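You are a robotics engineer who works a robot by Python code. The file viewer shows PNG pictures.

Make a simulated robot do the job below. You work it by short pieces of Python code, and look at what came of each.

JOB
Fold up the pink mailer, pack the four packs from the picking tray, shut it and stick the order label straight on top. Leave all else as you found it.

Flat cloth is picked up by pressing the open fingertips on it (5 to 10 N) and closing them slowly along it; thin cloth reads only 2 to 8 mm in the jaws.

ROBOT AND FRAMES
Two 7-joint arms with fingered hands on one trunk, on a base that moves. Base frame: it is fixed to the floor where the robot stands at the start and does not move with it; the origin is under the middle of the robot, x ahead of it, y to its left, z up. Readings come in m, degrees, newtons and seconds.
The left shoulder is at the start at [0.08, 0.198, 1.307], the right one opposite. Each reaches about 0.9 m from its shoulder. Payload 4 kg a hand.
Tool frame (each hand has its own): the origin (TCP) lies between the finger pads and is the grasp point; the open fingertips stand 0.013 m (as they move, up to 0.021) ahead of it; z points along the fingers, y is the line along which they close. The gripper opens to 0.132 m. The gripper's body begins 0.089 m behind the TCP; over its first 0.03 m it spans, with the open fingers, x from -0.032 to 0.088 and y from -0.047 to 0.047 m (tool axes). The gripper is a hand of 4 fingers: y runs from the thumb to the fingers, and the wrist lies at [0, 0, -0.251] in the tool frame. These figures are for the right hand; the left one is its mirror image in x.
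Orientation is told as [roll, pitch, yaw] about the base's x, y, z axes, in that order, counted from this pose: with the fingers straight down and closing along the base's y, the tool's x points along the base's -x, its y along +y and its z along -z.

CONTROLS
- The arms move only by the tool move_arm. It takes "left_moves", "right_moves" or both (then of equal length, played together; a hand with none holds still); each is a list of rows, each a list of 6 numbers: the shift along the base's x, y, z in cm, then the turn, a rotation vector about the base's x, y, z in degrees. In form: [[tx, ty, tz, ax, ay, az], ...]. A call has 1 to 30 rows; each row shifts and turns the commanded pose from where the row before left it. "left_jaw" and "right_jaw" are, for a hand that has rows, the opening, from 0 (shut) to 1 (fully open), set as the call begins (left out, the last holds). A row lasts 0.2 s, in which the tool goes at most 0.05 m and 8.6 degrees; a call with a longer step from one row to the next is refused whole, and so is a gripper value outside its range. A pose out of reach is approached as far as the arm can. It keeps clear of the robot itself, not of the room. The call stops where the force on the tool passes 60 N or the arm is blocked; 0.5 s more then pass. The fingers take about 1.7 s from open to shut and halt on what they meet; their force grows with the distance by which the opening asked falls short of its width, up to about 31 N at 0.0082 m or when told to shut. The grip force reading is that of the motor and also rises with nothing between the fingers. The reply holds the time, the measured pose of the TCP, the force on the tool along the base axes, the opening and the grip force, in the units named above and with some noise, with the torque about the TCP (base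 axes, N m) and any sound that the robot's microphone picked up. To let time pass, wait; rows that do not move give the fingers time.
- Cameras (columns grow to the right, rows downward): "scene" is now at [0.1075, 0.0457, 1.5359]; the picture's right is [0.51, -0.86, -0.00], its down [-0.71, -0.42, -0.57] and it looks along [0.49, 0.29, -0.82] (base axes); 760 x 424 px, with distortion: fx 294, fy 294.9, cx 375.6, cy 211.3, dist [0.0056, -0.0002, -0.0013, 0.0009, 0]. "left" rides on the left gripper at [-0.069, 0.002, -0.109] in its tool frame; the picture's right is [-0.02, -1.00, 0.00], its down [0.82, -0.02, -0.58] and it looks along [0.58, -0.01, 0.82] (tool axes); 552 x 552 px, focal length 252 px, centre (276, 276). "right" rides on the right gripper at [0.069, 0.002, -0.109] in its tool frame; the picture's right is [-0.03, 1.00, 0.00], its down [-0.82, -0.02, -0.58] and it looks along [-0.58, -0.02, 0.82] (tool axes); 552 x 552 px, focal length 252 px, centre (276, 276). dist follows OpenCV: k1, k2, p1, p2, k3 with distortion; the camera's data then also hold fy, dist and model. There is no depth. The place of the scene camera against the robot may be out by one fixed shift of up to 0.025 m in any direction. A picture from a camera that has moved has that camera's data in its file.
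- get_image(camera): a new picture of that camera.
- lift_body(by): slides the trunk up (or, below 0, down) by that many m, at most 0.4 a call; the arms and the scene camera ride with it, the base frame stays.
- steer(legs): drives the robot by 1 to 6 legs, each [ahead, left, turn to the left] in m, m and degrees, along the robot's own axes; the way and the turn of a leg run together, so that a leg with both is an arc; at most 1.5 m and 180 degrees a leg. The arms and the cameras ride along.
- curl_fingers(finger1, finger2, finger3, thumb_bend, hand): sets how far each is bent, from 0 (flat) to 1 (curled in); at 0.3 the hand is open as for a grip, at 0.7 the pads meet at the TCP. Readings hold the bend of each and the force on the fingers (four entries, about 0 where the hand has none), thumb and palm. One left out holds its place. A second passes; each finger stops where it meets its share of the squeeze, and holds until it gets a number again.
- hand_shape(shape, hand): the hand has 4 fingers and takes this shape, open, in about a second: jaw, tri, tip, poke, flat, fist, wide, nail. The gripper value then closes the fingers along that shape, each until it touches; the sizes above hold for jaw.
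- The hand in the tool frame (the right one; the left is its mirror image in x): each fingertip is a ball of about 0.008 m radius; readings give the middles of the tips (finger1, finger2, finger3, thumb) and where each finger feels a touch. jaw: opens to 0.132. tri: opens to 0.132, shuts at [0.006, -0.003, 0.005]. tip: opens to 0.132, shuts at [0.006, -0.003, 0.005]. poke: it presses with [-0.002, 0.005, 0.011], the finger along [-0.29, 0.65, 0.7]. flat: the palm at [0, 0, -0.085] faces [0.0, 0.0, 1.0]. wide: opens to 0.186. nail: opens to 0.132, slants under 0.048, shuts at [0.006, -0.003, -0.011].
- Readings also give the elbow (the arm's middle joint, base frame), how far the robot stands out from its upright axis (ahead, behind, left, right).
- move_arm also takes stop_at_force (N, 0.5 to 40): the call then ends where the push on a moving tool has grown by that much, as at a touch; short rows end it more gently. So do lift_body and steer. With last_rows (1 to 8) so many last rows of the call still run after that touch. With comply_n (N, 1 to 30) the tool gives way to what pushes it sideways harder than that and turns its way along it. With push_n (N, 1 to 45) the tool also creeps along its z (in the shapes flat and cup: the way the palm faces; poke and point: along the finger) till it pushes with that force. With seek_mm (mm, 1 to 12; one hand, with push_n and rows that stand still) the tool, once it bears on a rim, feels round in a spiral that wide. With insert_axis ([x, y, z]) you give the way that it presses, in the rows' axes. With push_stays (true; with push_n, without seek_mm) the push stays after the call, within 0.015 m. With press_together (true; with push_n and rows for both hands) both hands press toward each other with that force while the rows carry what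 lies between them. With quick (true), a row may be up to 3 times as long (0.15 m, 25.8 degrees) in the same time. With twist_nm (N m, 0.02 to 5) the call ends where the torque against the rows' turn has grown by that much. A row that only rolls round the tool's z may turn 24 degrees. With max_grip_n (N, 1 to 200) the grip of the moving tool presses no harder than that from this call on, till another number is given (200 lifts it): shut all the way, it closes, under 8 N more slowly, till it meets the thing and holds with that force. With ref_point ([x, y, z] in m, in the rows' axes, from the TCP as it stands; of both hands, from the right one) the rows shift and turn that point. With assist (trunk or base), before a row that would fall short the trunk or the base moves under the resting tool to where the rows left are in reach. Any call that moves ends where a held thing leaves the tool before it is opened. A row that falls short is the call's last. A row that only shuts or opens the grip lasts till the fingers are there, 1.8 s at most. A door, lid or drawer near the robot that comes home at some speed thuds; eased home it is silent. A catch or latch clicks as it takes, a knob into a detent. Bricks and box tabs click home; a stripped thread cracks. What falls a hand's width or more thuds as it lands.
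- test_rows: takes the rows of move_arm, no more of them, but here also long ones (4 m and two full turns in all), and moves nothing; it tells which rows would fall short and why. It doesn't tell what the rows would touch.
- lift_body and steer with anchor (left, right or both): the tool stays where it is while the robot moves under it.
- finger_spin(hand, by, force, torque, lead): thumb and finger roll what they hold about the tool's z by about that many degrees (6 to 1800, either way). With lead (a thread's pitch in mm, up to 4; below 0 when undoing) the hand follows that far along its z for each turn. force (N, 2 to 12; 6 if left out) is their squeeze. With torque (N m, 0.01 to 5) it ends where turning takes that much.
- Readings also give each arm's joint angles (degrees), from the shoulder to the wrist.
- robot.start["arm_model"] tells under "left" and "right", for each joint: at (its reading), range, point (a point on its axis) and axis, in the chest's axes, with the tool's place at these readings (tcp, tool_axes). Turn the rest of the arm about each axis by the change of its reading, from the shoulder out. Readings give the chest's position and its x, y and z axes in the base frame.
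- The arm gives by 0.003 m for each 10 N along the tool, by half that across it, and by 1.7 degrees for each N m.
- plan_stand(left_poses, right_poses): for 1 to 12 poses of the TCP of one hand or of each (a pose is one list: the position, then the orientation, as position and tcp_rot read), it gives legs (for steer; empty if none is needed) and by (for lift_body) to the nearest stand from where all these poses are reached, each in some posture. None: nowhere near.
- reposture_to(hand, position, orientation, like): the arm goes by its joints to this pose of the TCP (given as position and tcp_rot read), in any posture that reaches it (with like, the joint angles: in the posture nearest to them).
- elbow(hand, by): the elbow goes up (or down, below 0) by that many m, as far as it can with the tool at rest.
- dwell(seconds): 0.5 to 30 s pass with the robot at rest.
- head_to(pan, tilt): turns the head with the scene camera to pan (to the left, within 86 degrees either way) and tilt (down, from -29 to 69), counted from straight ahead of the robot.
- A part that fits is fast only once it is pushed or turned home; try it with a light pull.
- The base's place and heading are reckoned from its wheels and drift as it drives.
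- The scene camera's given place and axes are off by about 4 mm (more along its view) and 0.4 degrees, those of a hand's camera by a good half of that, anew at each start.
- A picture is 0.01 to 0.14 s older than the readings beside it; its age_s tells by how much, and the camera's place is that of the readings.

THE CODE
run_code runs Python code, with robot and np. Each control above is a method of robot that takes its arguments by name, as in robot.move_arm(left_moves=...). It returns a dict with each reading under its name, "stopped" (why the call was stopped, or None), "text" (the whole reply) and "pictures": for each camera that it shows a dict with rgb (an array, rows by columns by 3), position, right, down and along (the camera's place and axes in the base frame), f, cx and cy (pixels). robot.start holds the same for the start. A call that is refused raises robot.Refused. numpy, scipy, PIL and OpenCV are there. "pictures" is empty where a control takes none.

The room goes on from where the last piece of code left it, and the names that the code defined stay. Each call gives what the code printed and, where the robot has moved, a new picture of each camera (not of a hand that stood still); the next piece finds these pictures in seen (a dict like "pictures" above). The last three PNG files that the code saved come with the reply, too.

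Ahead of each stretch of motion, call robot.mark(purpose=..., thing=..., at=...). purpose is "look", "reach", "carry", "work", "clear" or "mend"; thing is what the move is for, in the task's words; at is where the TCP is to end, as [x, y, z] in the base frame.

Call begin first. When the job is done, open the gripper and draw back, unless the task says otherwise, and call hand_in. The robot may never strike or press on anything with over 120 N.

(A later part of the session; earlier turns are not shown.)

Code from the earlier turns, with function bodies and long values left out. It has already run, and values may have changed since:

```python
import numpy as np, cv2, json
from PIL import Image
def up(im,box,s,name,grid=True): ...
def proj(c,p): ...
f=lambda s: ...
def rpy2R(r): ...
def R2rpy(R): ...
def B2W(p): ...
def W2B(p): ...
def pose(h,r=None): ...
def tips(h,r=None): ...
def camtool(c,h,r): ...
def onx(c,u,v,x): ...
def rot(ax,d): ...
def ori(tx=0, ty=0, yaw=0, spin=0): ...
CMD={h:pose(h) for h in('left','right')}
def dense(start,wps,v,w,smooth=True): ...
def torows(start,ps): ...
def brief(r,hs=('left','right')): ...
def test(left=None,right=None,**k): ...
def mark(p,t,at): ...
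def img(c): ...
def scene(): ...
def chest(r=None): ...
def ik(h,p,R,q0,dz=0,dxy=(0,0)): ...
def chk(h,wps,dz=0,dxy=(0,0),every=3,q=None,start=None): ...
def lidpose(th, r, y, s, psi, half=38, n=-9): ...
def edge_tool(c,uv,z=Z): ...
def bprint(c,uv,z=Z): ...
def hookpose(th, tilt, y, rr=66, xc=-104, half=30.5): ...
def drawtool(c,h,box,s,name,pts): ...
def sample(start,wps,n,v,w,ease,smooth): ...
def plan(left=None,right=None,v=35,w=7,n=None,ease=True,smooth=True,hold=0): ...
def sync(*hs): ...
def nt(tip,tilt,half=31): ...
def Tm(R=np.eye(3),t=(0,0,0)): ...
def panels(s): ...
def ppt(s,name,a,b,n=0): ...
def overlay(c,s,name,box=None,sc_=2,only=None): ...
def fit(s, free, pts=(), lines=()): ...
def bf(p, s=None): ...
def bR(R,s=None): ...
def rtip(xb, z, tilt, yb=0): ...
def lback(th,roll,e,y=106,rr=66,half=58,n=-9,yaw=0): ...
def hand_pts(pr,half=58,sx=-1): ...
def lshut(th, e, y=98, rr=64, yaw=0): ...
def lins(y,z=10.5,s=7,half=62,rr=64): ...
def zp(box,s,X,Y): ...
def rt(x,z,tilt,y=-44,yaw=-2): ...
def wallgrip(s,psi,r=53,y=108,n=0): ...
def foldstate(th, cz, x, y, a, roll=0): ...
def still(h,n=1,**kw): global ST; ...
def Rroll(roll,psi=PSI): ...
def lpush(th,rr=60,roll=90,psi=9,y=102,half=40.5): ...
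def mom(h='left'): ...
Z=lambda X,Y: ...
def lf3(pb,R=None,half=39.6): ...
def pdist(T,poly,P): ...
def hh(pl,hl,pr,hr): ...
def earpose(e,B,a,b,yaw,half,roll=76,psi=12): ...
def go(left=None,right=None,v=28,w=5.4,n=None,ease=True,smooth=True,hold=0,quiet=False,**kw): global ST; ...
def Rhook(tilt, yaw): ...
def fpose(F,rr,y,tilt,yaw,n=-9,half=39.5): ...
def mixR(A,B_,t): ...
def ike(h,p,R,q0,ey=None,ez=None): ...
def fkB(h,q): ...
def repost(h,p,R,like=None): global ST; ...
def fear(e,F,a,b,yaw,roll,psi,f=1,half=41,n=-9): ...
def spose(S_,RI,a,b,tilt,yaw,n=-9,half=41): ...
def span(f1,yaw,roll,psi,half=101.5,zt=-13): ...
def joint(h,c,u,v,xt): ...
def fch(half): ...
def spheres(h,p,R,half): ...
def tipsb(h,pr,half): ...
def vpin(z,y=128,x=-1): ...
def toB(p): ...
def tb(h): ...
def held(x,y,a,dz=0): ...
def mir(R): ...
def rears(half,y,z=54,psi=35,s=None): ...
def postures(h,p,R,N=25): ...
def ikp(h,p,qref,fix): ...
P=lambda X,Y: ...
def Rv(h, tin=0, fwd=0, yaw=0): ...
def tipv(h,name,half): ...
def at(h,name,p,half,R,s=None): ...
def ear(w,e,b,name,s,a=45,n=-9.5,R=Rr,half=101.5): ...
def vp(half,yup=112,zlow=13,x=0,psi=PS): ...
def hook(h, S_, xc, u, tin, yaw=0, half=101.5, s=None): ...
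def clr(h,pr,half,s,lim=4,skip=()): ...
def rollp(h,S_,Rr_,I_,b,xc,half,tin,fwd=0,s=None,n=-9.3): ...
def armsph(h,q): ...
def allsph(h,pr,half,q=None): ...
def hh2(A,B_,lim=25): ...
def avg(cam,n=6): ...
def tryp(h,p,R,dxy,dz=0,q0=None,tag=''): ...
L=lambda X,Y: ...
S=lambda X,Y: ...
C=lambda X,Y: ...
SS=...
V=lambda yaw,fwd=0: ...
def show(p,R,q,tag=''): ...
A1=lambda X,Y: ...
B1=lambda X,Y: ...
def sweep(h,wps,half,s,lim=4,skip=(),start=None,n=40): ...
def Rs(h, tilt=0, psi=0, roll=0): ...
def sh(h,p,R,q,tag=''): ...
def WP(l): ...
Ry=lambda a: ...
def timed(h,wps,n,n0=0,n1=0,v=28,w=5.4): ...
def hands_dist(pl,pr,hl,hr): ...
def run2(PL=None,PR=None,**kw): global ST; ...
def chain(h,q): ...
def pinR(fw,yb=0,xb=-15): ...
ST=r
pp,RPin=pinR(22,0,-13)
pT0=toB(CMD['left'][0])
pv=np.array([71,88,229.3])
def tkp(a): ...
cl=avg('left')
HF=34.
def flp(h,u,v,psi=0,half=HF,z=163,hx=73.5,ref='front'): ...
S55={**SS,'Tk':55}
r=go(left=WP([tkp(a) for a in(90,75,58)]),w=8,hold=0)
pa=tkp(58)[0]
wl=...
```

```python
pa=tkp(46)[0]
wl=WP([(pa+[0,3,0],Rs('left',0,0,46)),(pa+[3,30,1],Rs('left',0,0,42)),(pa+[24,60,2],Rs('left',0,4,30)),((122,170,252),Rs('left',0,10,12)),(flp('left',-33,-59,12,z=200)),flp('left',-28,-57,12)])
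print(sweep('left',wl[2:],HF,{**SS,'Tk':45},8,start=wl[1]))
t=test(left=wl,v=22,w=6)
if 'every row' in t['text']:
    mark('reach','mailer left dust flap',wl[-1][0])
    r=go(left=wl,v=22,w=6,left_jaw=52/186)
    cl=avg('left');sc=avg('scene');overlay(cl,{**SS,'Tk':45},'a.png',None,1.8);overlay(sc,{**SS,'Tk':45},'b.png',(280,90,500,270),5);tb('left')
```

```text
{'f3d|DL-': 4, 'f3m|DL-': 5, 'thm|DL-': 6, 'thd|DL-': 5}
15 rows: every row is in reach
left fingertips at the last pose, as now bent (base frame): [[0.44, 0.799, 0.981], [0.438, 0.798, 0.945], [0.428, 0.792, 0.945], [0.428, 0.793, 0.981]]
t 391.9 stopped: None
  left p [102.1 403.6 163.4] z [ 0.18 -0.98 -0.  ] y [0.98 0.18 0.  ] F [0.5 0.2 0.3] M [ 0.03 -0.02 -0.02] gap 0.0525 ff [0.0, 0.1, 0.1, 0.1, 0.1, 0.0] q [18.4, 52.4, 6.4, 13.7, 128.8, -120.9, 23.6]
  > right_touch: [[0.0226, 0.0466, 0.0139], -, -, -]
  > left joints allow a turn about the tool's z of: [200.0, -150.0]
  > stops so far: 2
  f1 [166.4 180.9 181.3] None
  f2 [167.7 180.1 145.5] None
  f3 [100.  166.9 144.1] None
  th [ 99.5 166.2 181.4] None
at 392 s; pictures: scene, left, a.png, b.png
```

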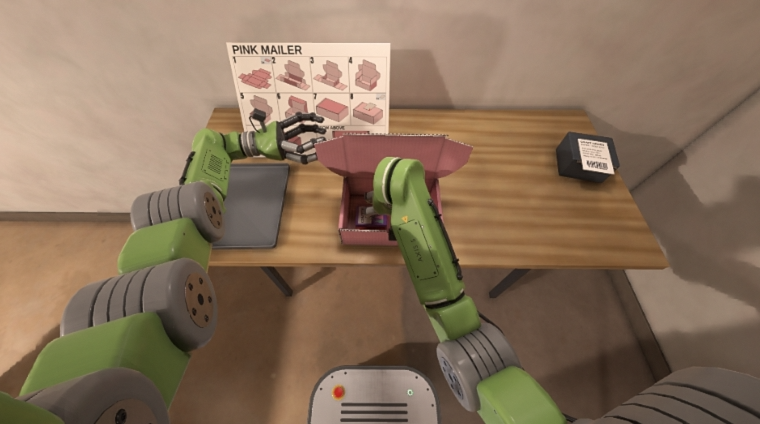

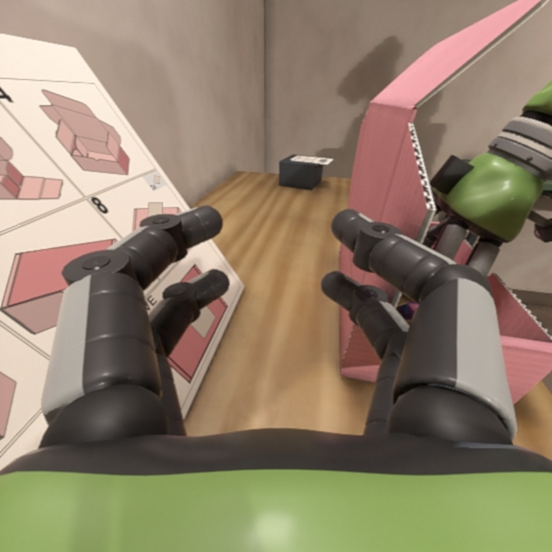

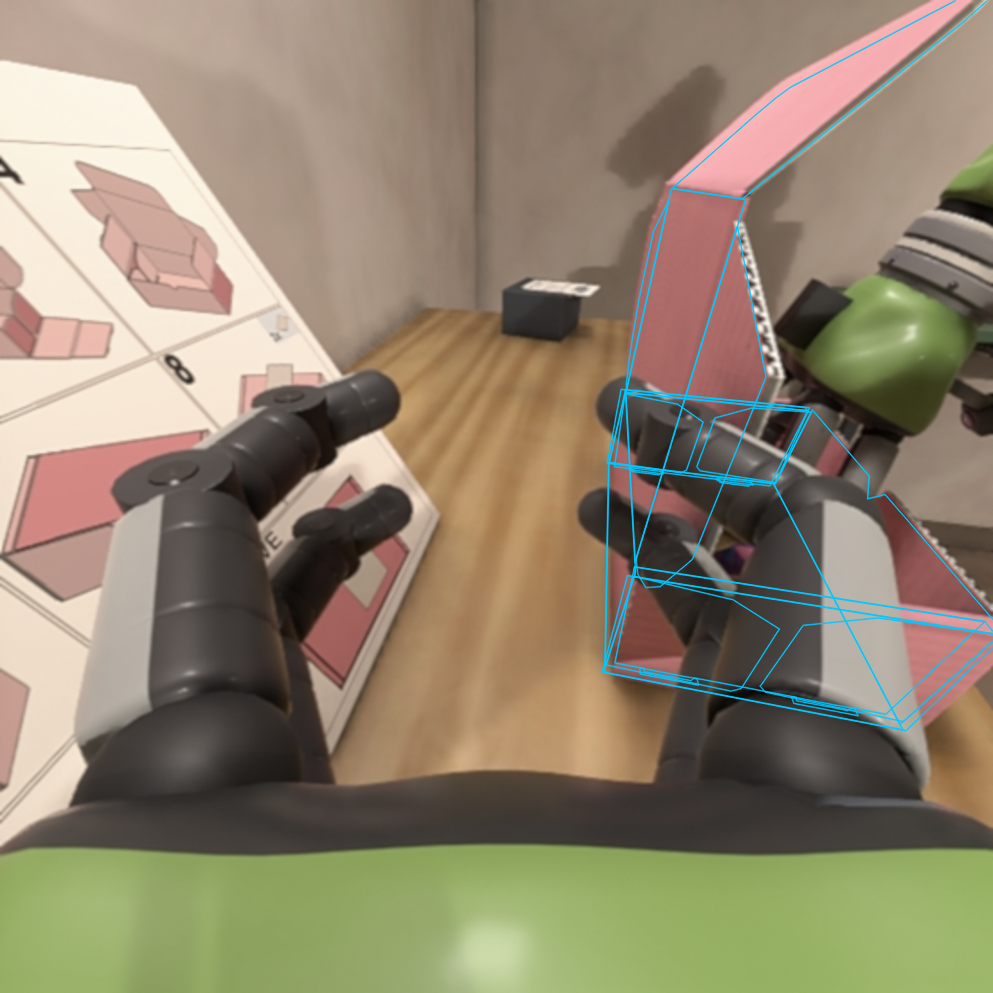

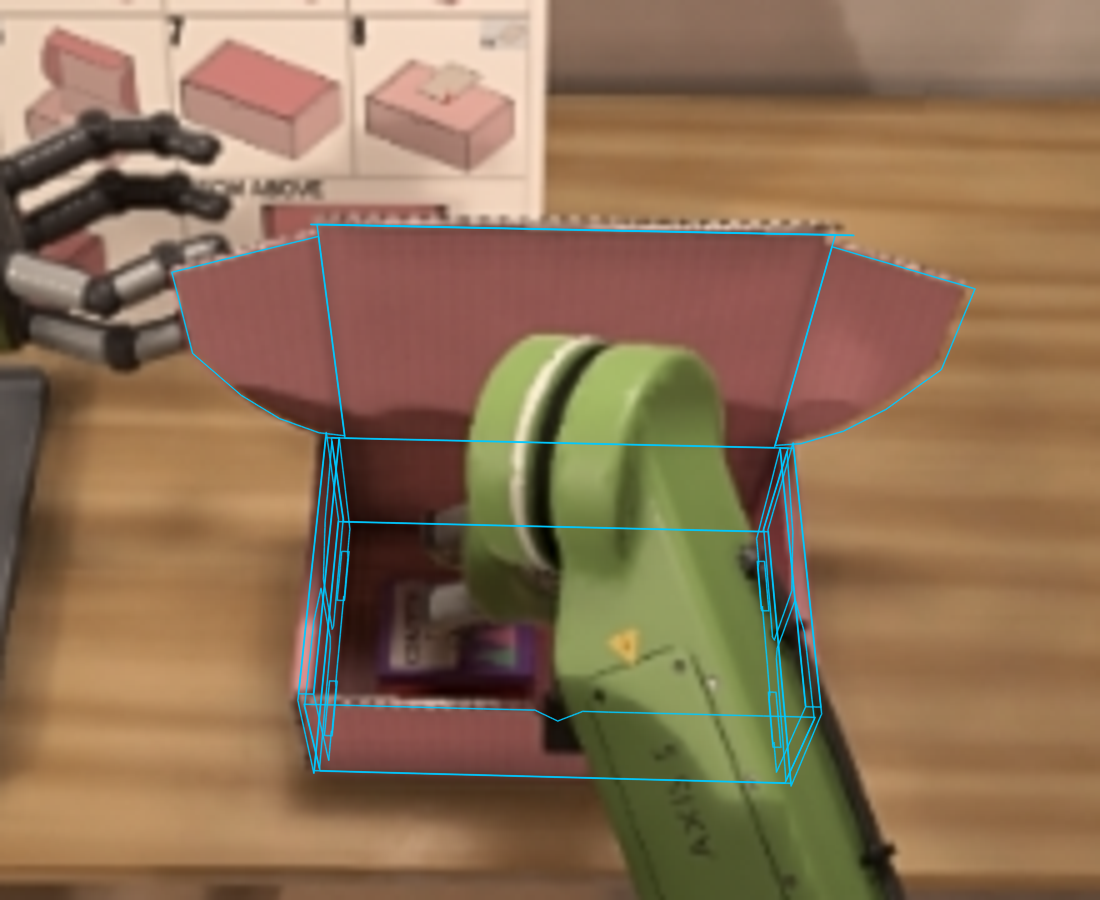

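```python
def cardview(c,yr=(225,470),sr=(0,260),s=4):
    n=np.array([0.62,0,1]);n/=np.linalg.norm(n)
    ys=np.arange(yr[1],yr[0],-1/s);ss=np.arange(sr[1],sr[0],-1/s);Y,S_=np.meshgrid(ys,ss)
    P_=np.stack([178+n[0]*S_,Y,n[2]*S_],-1).reshape(-1,3);uv=proj(c,B2W(P_)).reshape(*Y.shape,2).astype(np.float32)
    return cv2.remap(c['rgb'],uv[...,0],uv[...,1],cv2.INTER_CUBIC)
Image.fromarray(cardview(cl)).save('a.png')
up(cl['rgb'],(110,150,200,230),11,'b.png',grid=False)
up(cl['rgb'],(265,135,345,200),12,'c.png')
```

```text
at 392 s; pictures: a.png, b.png, c.png
```

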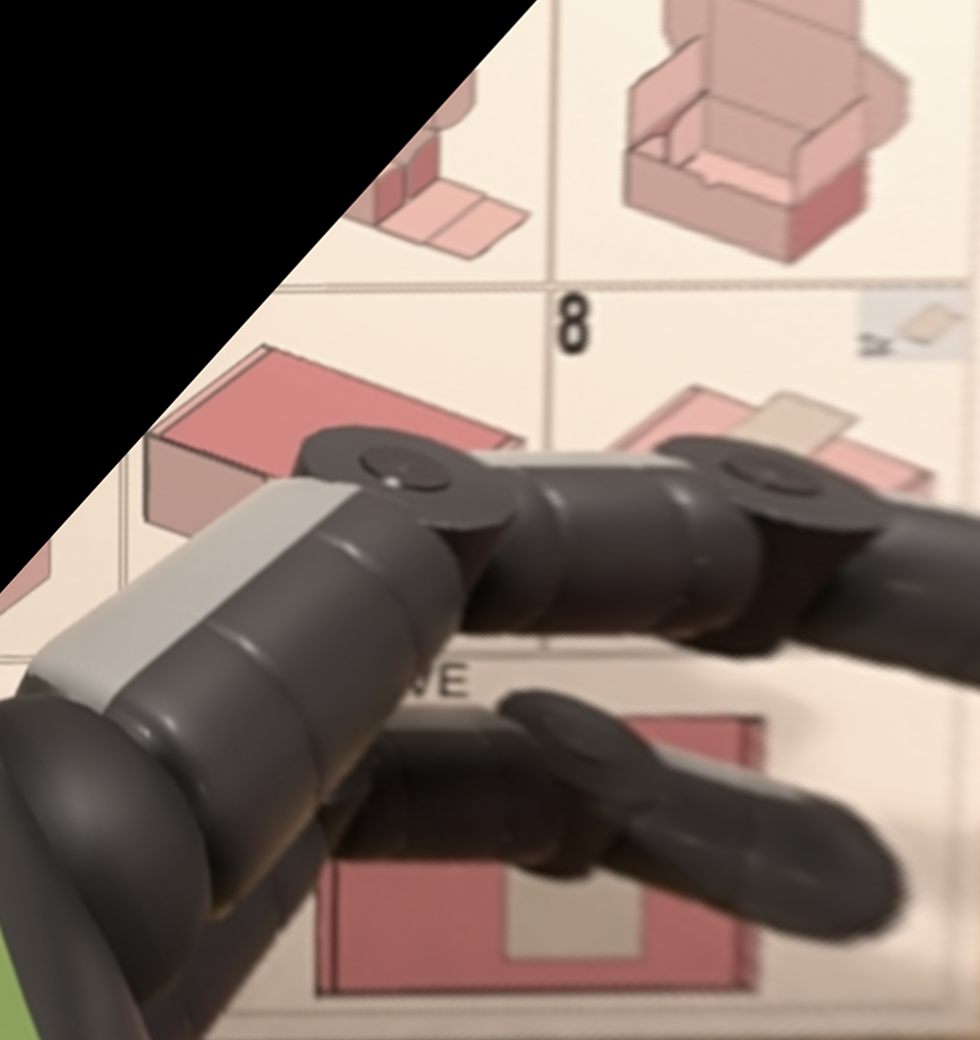

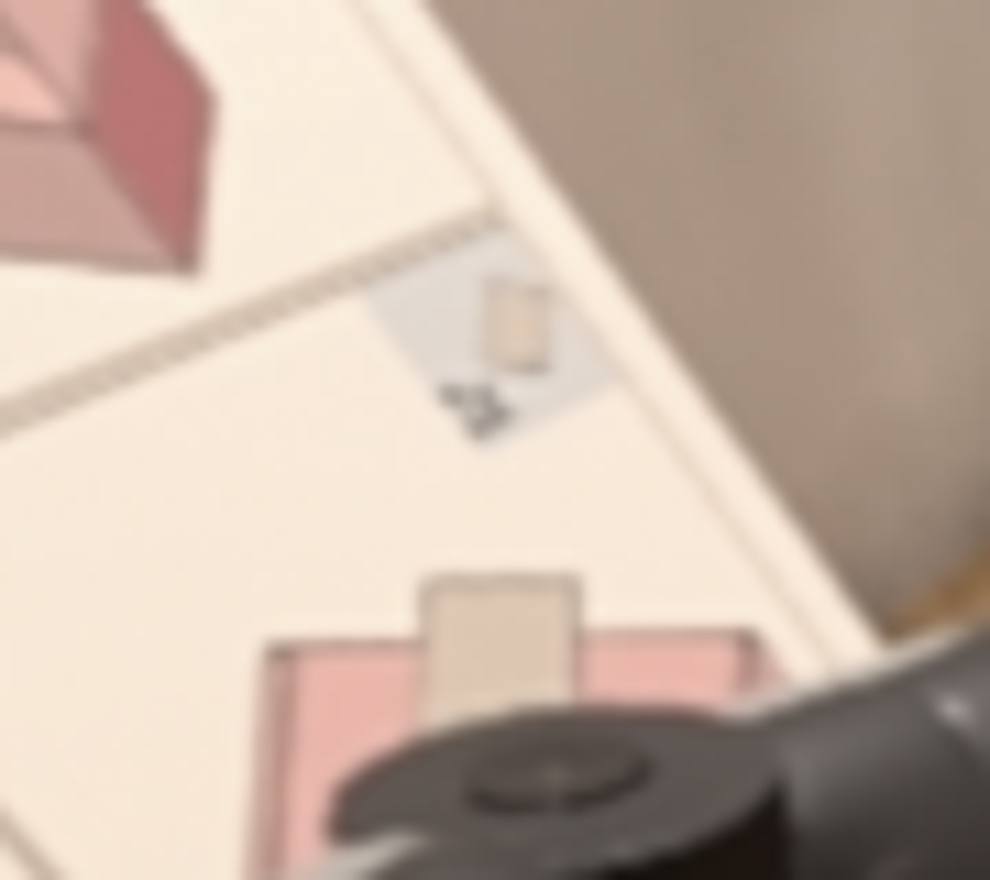

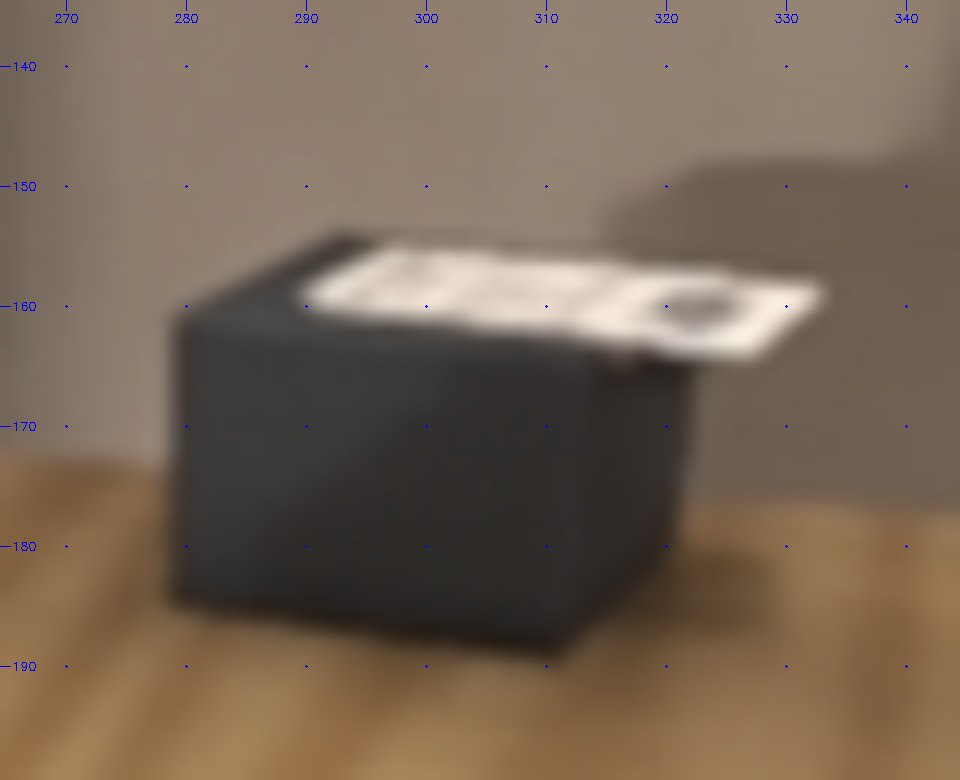

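```python
cD1=cl;sD1=sc
brief(ST,('right',))
mark('work','mailer left dust flap',bf(flp('left',0,44,0,ref='mid')[0]))
wl=WP([flp('left',-5,-56,10),flp('left',20,-53,7),flp('left',43,-41,4),flp('left',56,-20,1),flp('left',57.5,-6,0)])
r=go(left=wl,v=10,hold=1)
tb('left');brief(r,('right',))
cl=avg('left');sc=avg('scene');s_={**SS,'Tk':43,'DL':92};overlay(cl,s_,'a.png',None,1.8);overlay(sc,s_,'b.png',(280,90,500,270),5)
```

```text
t 391.9 stopped: None
  right p [-31.9 229.1  46.9] z [ 0.38  0.01 -0.93] y [0.02 1.   0.02] F [-0.3 -0.5 12.8] M [ 0.52  0.23 -0.03] gap 0.0757 ff [12.4, 0.0, 0.1, 0.0, 0.1, 0.0] q [-23.0, -11.3, 50.6, 76.7, 132.8, 116.8, 73.3]
  > right_touch: [[0.0226, 0.0466, 0.0139], -, -, -]
  > left joints allow a turn about the tool's z of: [200.0, -150.0]
  > stops so far: 2
t 395.4 stopped: None
  left p [ 16.5 347.9 163.1] z [-0.03 -1.   -0.  ] y [ 1.   -0.03 -0.  ] F [0.1 1.5 0.1] M [ 0.01  0.01 -0.08] gap 0.053 ff [0.1, 0.0, 1.6, 0.0, 0.1, 0.1] q [14.3, 25.3, 28.3, 31.0, 138.0, -134.0, 44.0]
  > left_touch: [-, -, [0.019, -0.0362, 0.0152], -]
  > right_touch: [[0.0232, 0.0467, 0.0139], -, -, -]
  > left joints allow a turn about the tool's z of: [220.0, -140.0]
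  > stops so far: 2
  f1 [ 82.1 116.  180.8] None
  f2 [ 83.1 114.9 145. ] None
  f3 [ 12.5 114.8 144.6] [ 12.  105.2 144.1]
  th [ 13.6 115.2 181.3] None
t 395.4 stopped: None
  right p [-31.9 229.   46.4] z [ 0.38  0.01 -0.93] y [0.02 1.   0.02] F [-0.2 -0.6 11.7] M [ 0.54  0.19 -0.02] gap 0.0741 ff [11.5, 0.1, 0.0, 0.1, 0.1, 0.1] q [-23.0, -11.2, 50.1, 76.6, 133.1, 116.2, 73.7]
  > left_touch: [-, -, [0.019, -0.0362, 0.0152], -]
  > right_touch: [[0.0232, 0.0467, 0.0139], -, -, -]
  > left joints allow a turn about the tool's z of: [220.0, -140.0]
  > stops so far: 2
at 395 s; pictures: scene, left, a.png, b.png
```

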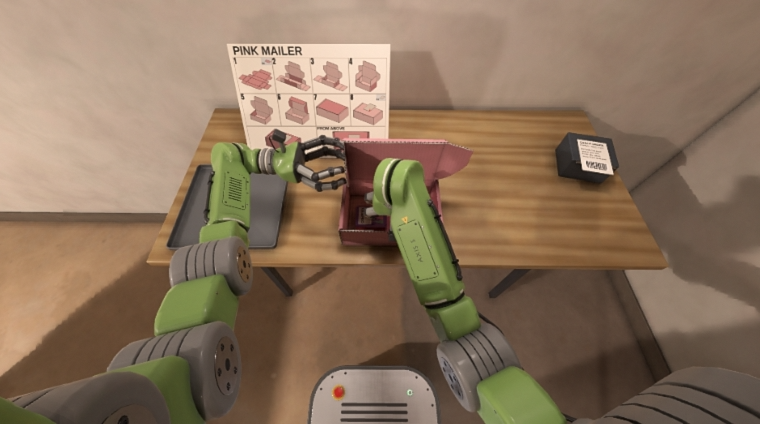

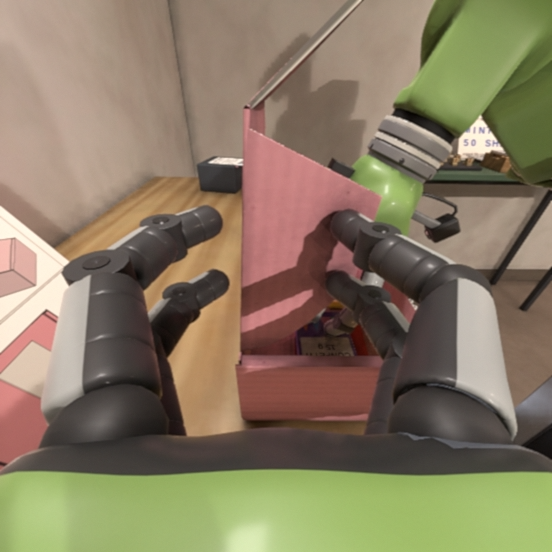

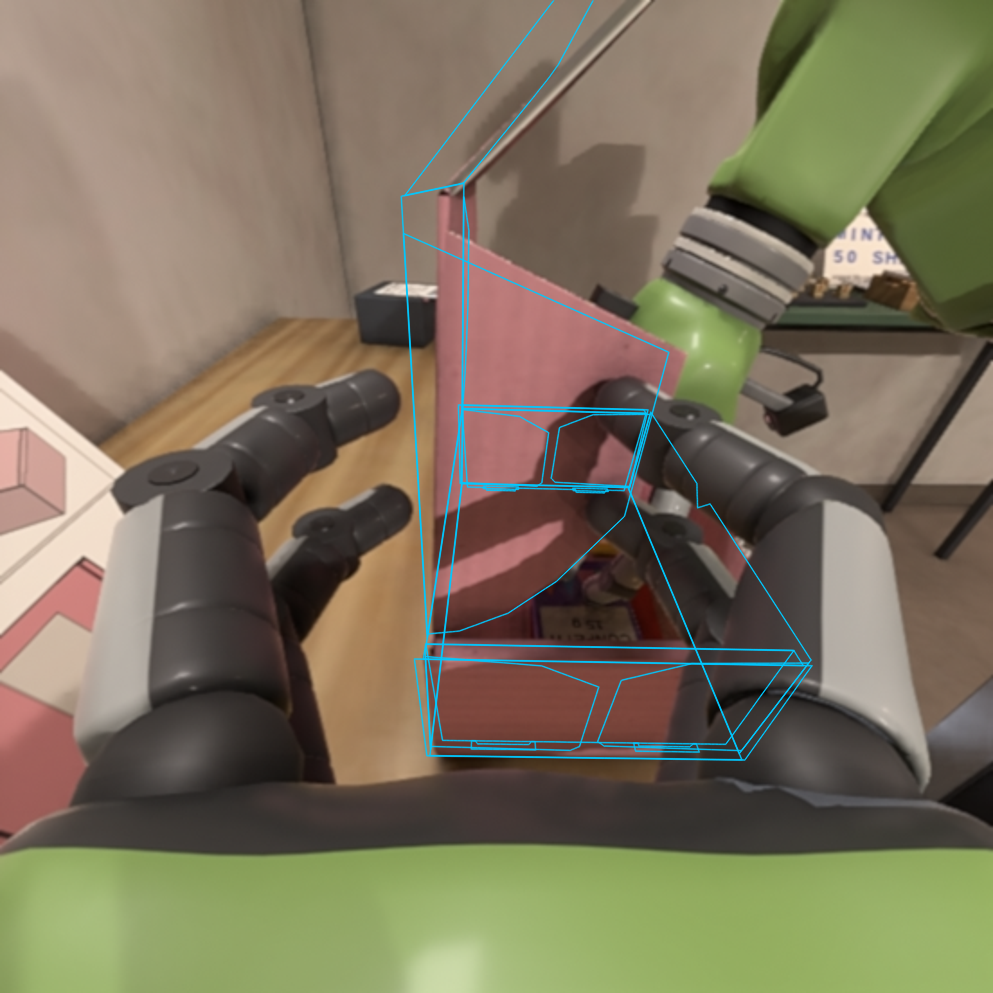

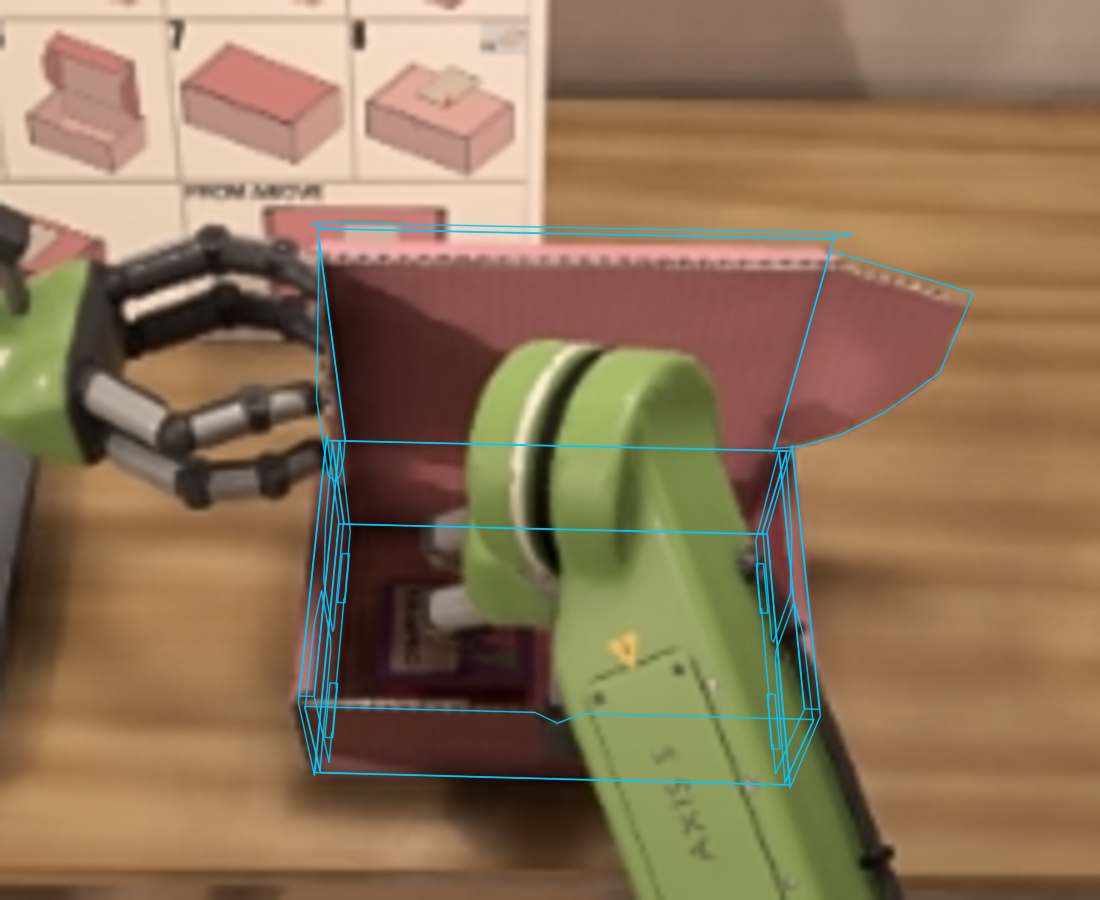

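```python
r=go(left=WP([flp('left',56,18,0)]),v=10,quiet=True);print(ST['left_finger forces'])
r=go(left=WP([flp('left',15,34,0,ref='mid')]),n=3,left_jaw=28/186,max_grip_n=14,quiet=True);tb('left')
r=go(left=WP([flp('left',4.5,45,0,ref='mid')]),n=3,hold=4,left_jaw=0)
tb('left');brief(r,('right',))
cl=avg('left');sc=avg('scene');s_={**SS,'Tk':43,'DL':176};overlay(cl,s_,'a.png',None,1.8)
```

```text
[0.0, 0.1, 1.4, 0.0, 0.0, 0.0]
  f1 [ 73.5  76.6 181.6] [ 66.9  76.6 182.5]
  f2 [ 75.8  74.7 145.6] [ 70.   75.  144.9]
  f3 [ 39.1  76.3 145.9] [ 46.   72.7 146.1]
  th [ 36.9  75.6 181. ] [ 42.5  71.9 182.8]
t 399.9 stopped: None
  left p [ 34.7 297.4 165.7] z [-0.02 -1.   -0.  ] y [ 1.   -0.02 -0.  ] F [0.5 6.3 0.5] M [ 0.05 -0.04 -0.06] gap 0.0158 ff [8.6, 8.6, 8.5, 0.1, 8.6, 0.0] q [8.6, 27.9, 26.7, 28.9, 132.2, -124.3, 36.8]
  > left_mean force: [-1.58, 6.15, 1.01]
  > left_touch: [[-0.0188, 0.0027, 0.002], [0.0187, 0.0038, 0.0018], [0.0176, -0.0046, 0.0032], [-0.0193, -0.0061, 0.004]]
  > right_mean force: [1.06, -2.88, 12.62]
  > right_touch: [[0.0224, 0.044, 0.0143], -, -, -]
  > left joints allow a turn about the tool's z of: [210.0, -140.0]
  > stops so far: 2
  f1 [ 75.9  67.9 183.9] [ 70.6  68.4 184.5]
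  f2 [ 77.9  68.5 147.2] [ 71.6  68.6 147. ]
  f3 [ 59.1  69.2 147.4] [ 63.2  67.2 148.1]
  th [ 57.2  68.1 184. ] [ 61.8  66.4 185. ]
t 399.9 stopped: None
  right p [-33.9 226.3  46.2] z [ 0.38  0.01 -0.93] y [0.02 1.   0.01] F [-0.2 -4.  13.3] M [0.49 0.2  0.04] gap 0.0743 ff [13.2, 0.1, 0.0, 0.1, 0.0, 0.0] q [-22.9, -11.3, 50.3, 76.7, 133.0, 116.3, 73.4]
  > left_mean force: [-1.58, 6.15, 1.01]
  > left_touch: [[-0.0188, 0.0027, 0.002], [0.0187, 0.0038, 0.0018], [0.0176, -0.0046, 0.0032], [-0.0193, -0.0061, 0.004]]
  > right_mean force: [1.06, -2.88, 12.62]
  > right_touch: [[0.0224, 0.044, 0.0143], -, -, -]
  > left joints allow a turn about the tool's z of: [210.0, -140.0]
  > stops so far: 2
at 400 s; pictures: scene, left, a.png
```

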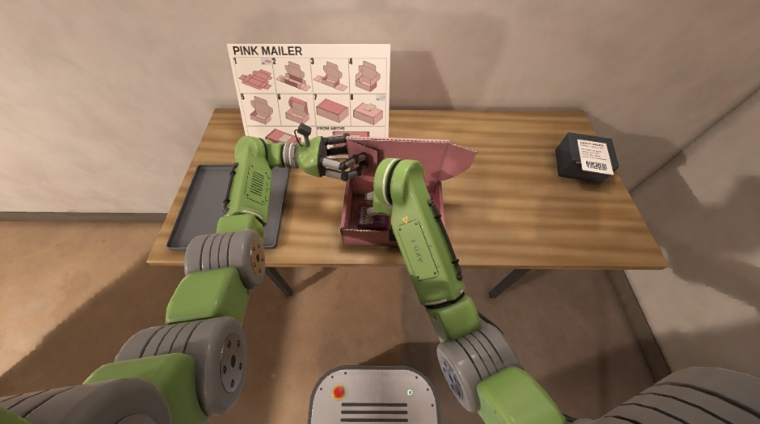

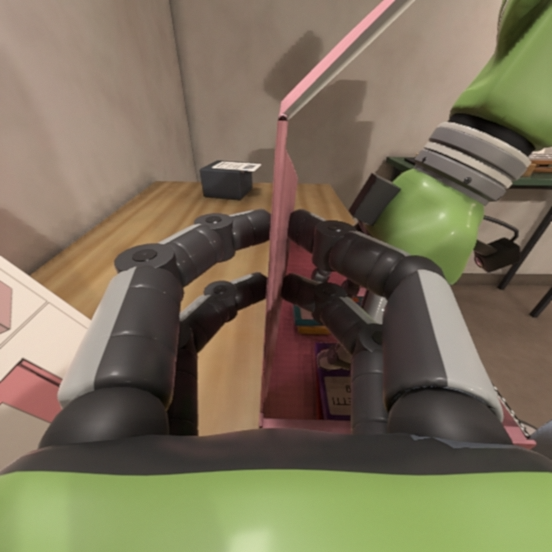

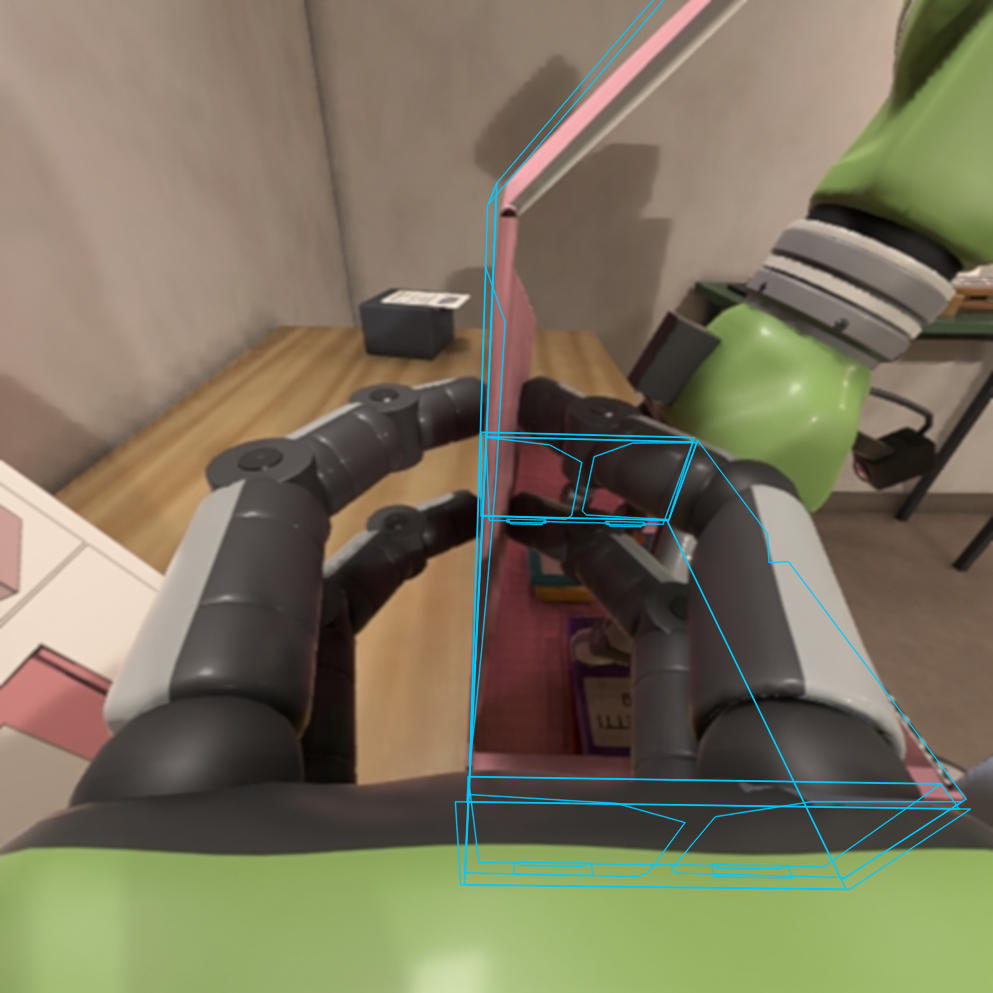

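```python
mark('clear','mailer left dust flap',bf(flp('left',52,-30,0)[0]))
r=go(left=WP([flp('left',5,40,0,ref='mid')]),n=2,hold=3,quiet=True);print(ST['left_mean force'],ST['left_finger_gap'])
r=go(left=WP([flp('left',14,34,0,ref='mid'),flp('left',52,18,0),flp('left',54,-5,0),flp('left',52,-30,0)]),v=10,left_jaw=52/186)
cl=avg('left');sc=avg('scene');s_={**SS,'Tk':43,'DL':90};overlay(cl,s_,'a.png',None,1.8);overlay(sc,s_,'b.png',(280,90,500,270),5);brief(r,('right',))
```

```text
[1.32, -1.31, 1.37] 0.0158
t 403.9 stopped: None
  left p [ 22.8 370.4 162.7] z [-0.02 -1.    0.  ] y [ 1.   -0.02 -0.  ] F [0.1 1.2 0.4] M [-0.01 -0.01 -0.02] gap 0.0522 ff [0.0, 0.0, 0.0, 0.1, 0.0, 0.0] q [16.5, 29.8, 26.4, 25.5, 139.5, -137.5, 43.5]
  > right_touch: [[0.0229, 0.0442, 0.0131], -, -, [0.0225, -0.0486, 0.0135]]
  > left joints allow a turn about the tool's z of: [220.0, -130.0]
  > stops so far: 2
t 403.9 stopped: None
  right p [-32.6 229.4  45.6] z [ 0.38 -0.   -0.93] y [0.02 1.   0.01] F [ 0.9  0.3 10.6] M [0.21 0.22 0.05] gap 0.073 ff [8.3, 0.1, 0.0, 0.0, 3.2, 0.0] q [-23.3, -11.1, 50.2, 76.4, 132.5, 116.3, 73.7]
  > right_touch: [[0.0229, 0.0442, 0.0131], -, -, [0.0225, -0.0486, 0.0135]]
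  > left joints allow a turn about the tool's z of: [220.0, -130.0]
  > stops so far: 2
at 404 s; pictures: scene, left, a.png, b.png
```

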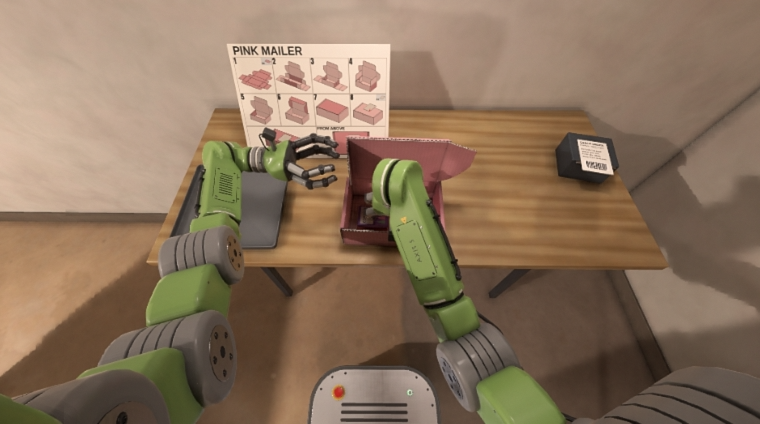

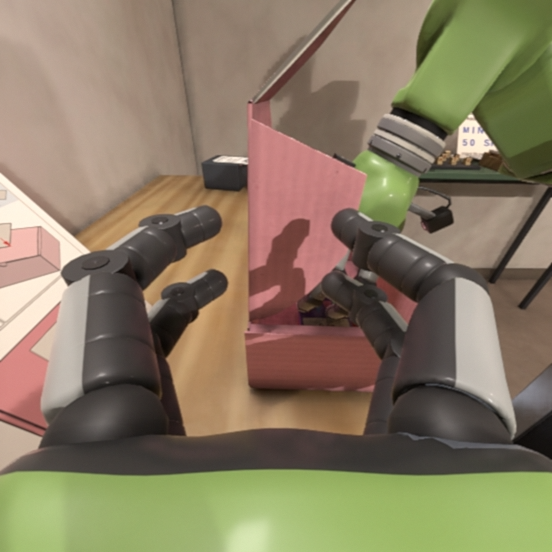

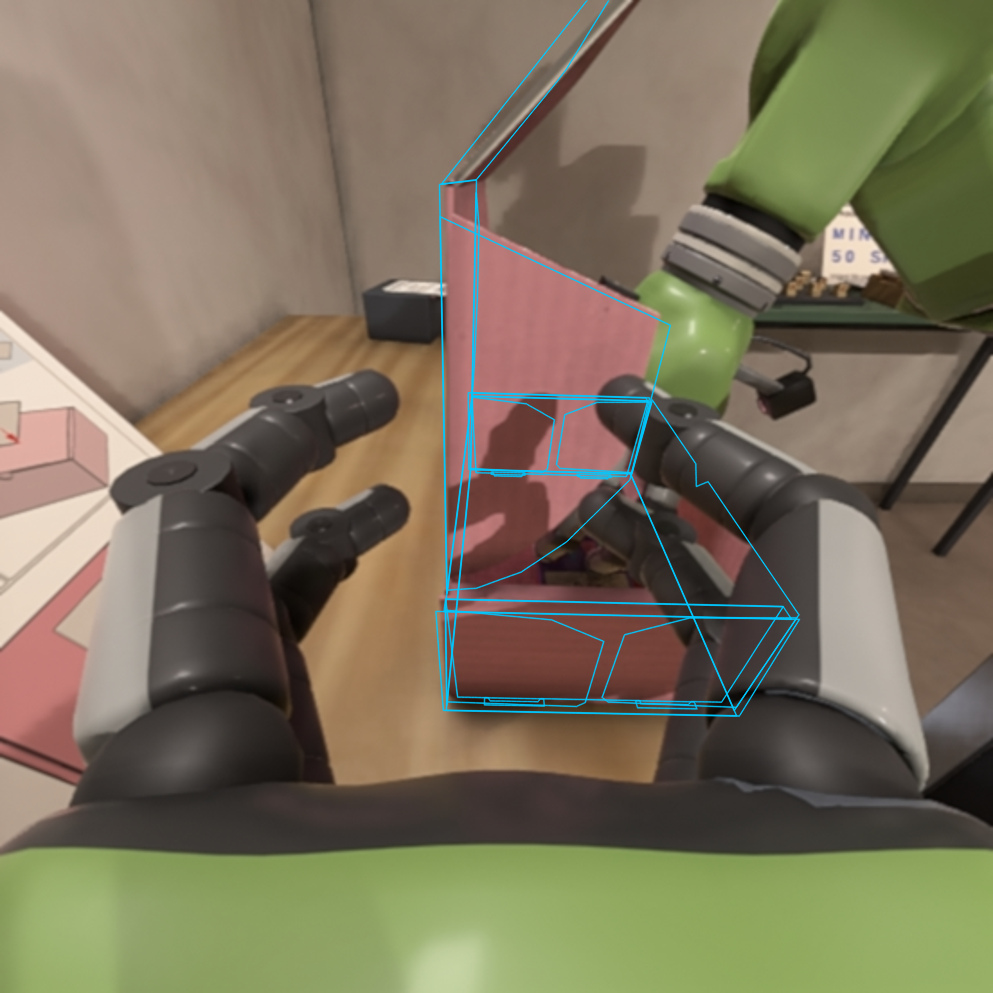

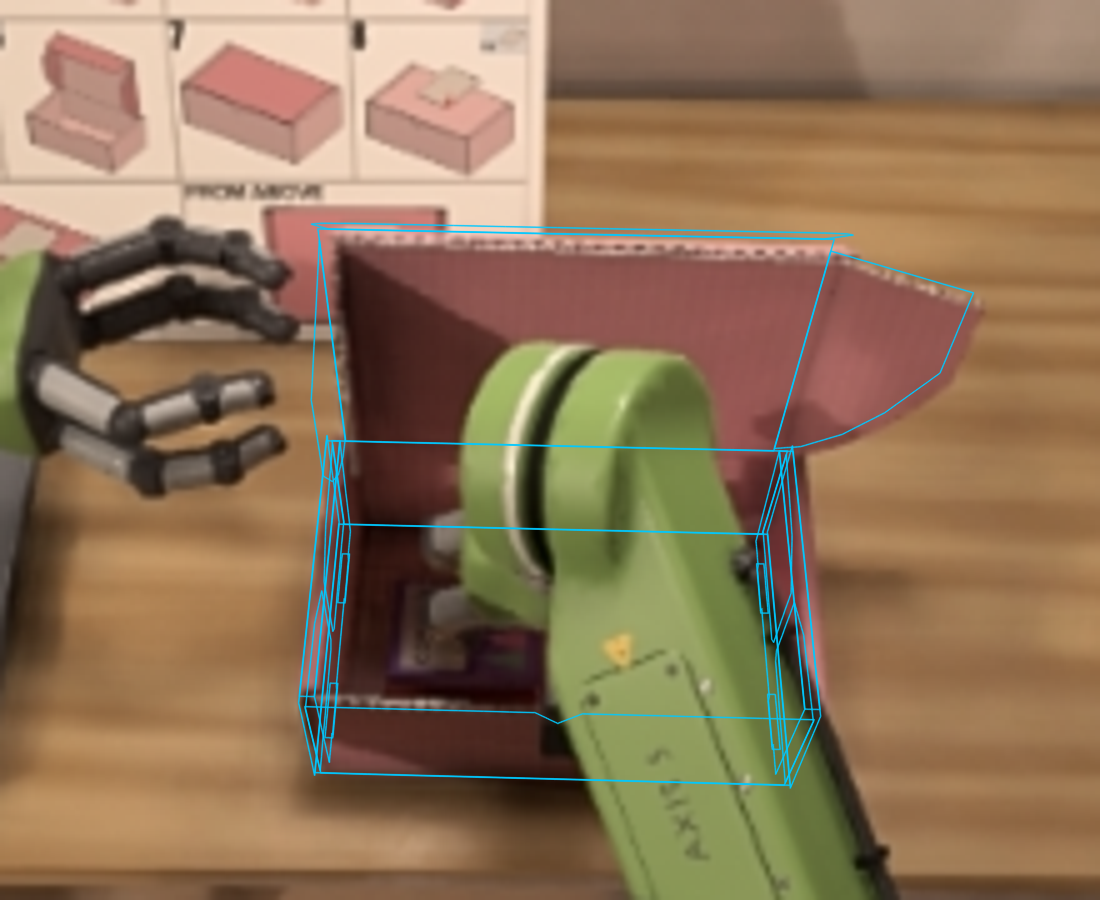

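```python
up(sc['rgb'],(325,125,490,260),7,'a.png')
up(cl['rgb'],(220,60,420,410),3,'b.png')
```

```text
at 404 s; pictures: a.png, b.png
```

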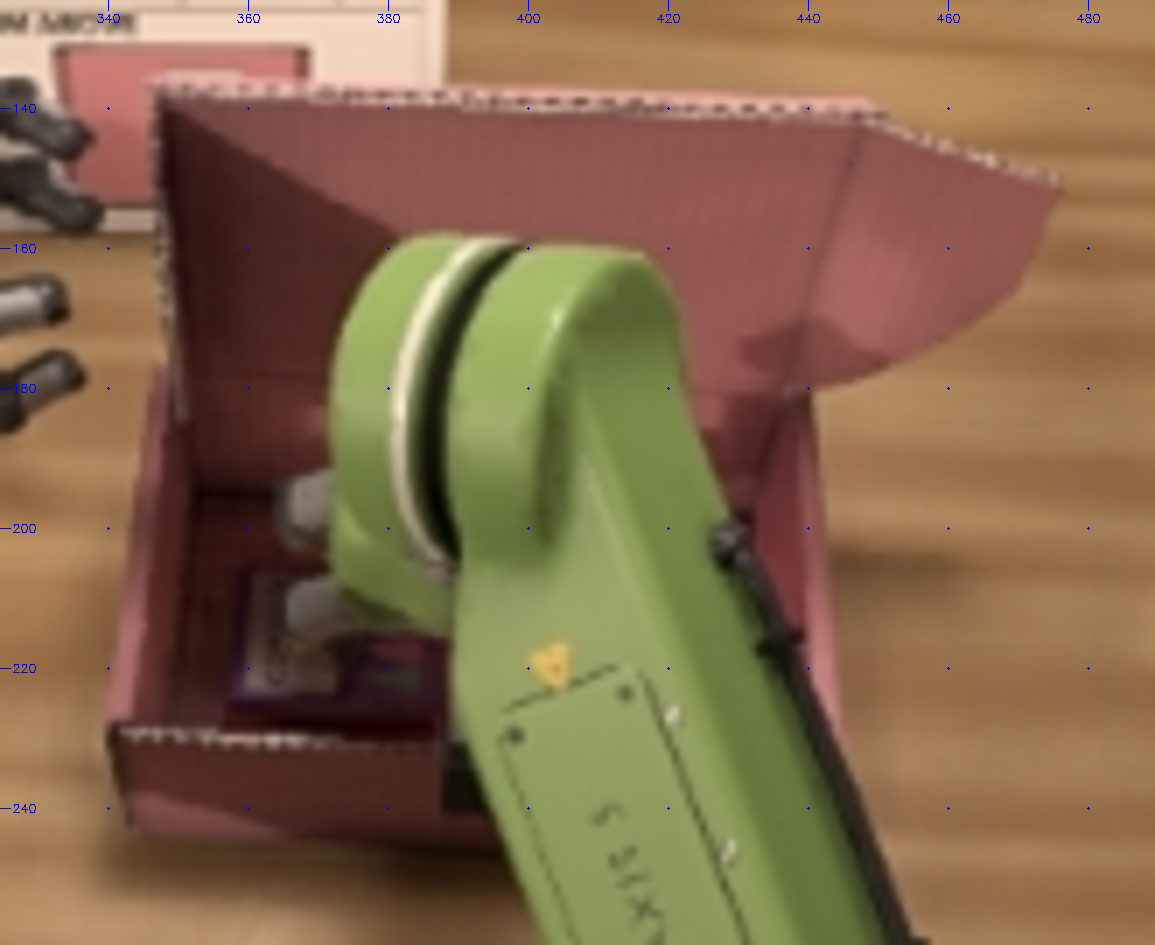

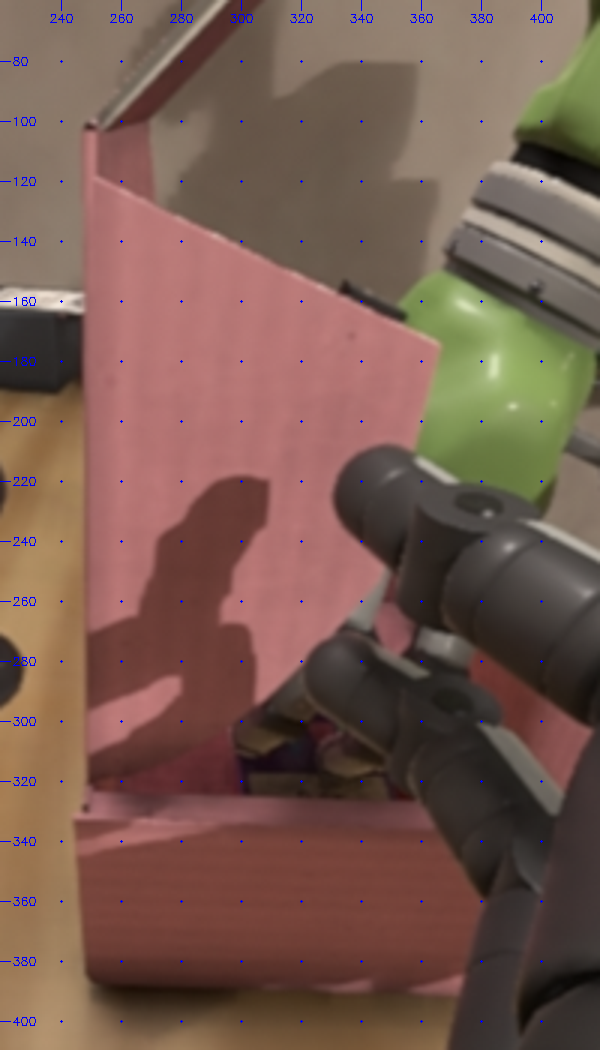

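```python
C=lambda X,Y:(325+X/7-.5,125+Y/7-.5);D=lambda X,Y:(220+X/3-.5,60+Y/3-.5)
S2=fit({**SS,'Tk':43,'DL':95},['x','y','a','B','Lid','DL','Tk','F'],pts=[(sc,C(132,832),'bottom',(-78.5,120.5)),(sc,C(107,722),'SL',(-78.5,78.5,-1)),(sc,C(152,368),'SL',(78.5,78.5,-1)),(sc,C(811,388),'SR',(78.5,-78.5,-1)),(sc,C(1062,185),'DR',(119,-68)),(sc,C(179,420),'DL',(64,68)),
 (cl,D(440,346),'DL',(119,68)),(cl,D(93,176),'DL',(143,0)),(cl,D(90,128),'Lid',(150,110.5)),(cl,D(75,820),'SL',(78.5,78.5,-1)),(cl,D(88,980),'SL',(78.5,0,-1))],
 lines=[(sc,C(840,700),'SR',(-78.5,-78.5,-1),(78.5,-78.5,-1)),(cl,D(225,0),'Tk',(0,106),(55,106)),(sc,C(250,739),'F',(-77,-100),(-77,100)),(sc,C(158,200),'DL',(143,0),(119,68)),(sc,C(450,843),'bottom',(-78.5,-100),(-78.5,100))])
overlay(sc,S2,'a.png',(325,125,490,260),7);overlay(cl,S2,'b.png',(200,0,500,410),2.5)
```

```text
{'x': -38.6, 'y': 223.6, 'a': -2.6, 'B': 91.0, 'F': 91.6, 'BL': 90, 'FL': 90, 'SL': 90, 'Lid': 1.1, 'Tk': 49.1, 'BR': 90, 'FR': 90, 'SR': 90, 'RR': 90, 'IR': 90, 'RL': 90, 'IL': 90, 'DL': 97.7} res [ 0.4  1.6  0.5  2.6  0.7 -0.4  0.8  0.3  1.4 -0.4  0.3  0.8  0.2  0.1 -0.7  0.7  0.4 -0.4 -0.7 -0.4 -1.3  2.  -0.5  0.  -0.   0.2  2. ]
at 404 s; pictures: a.png, b.png
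```

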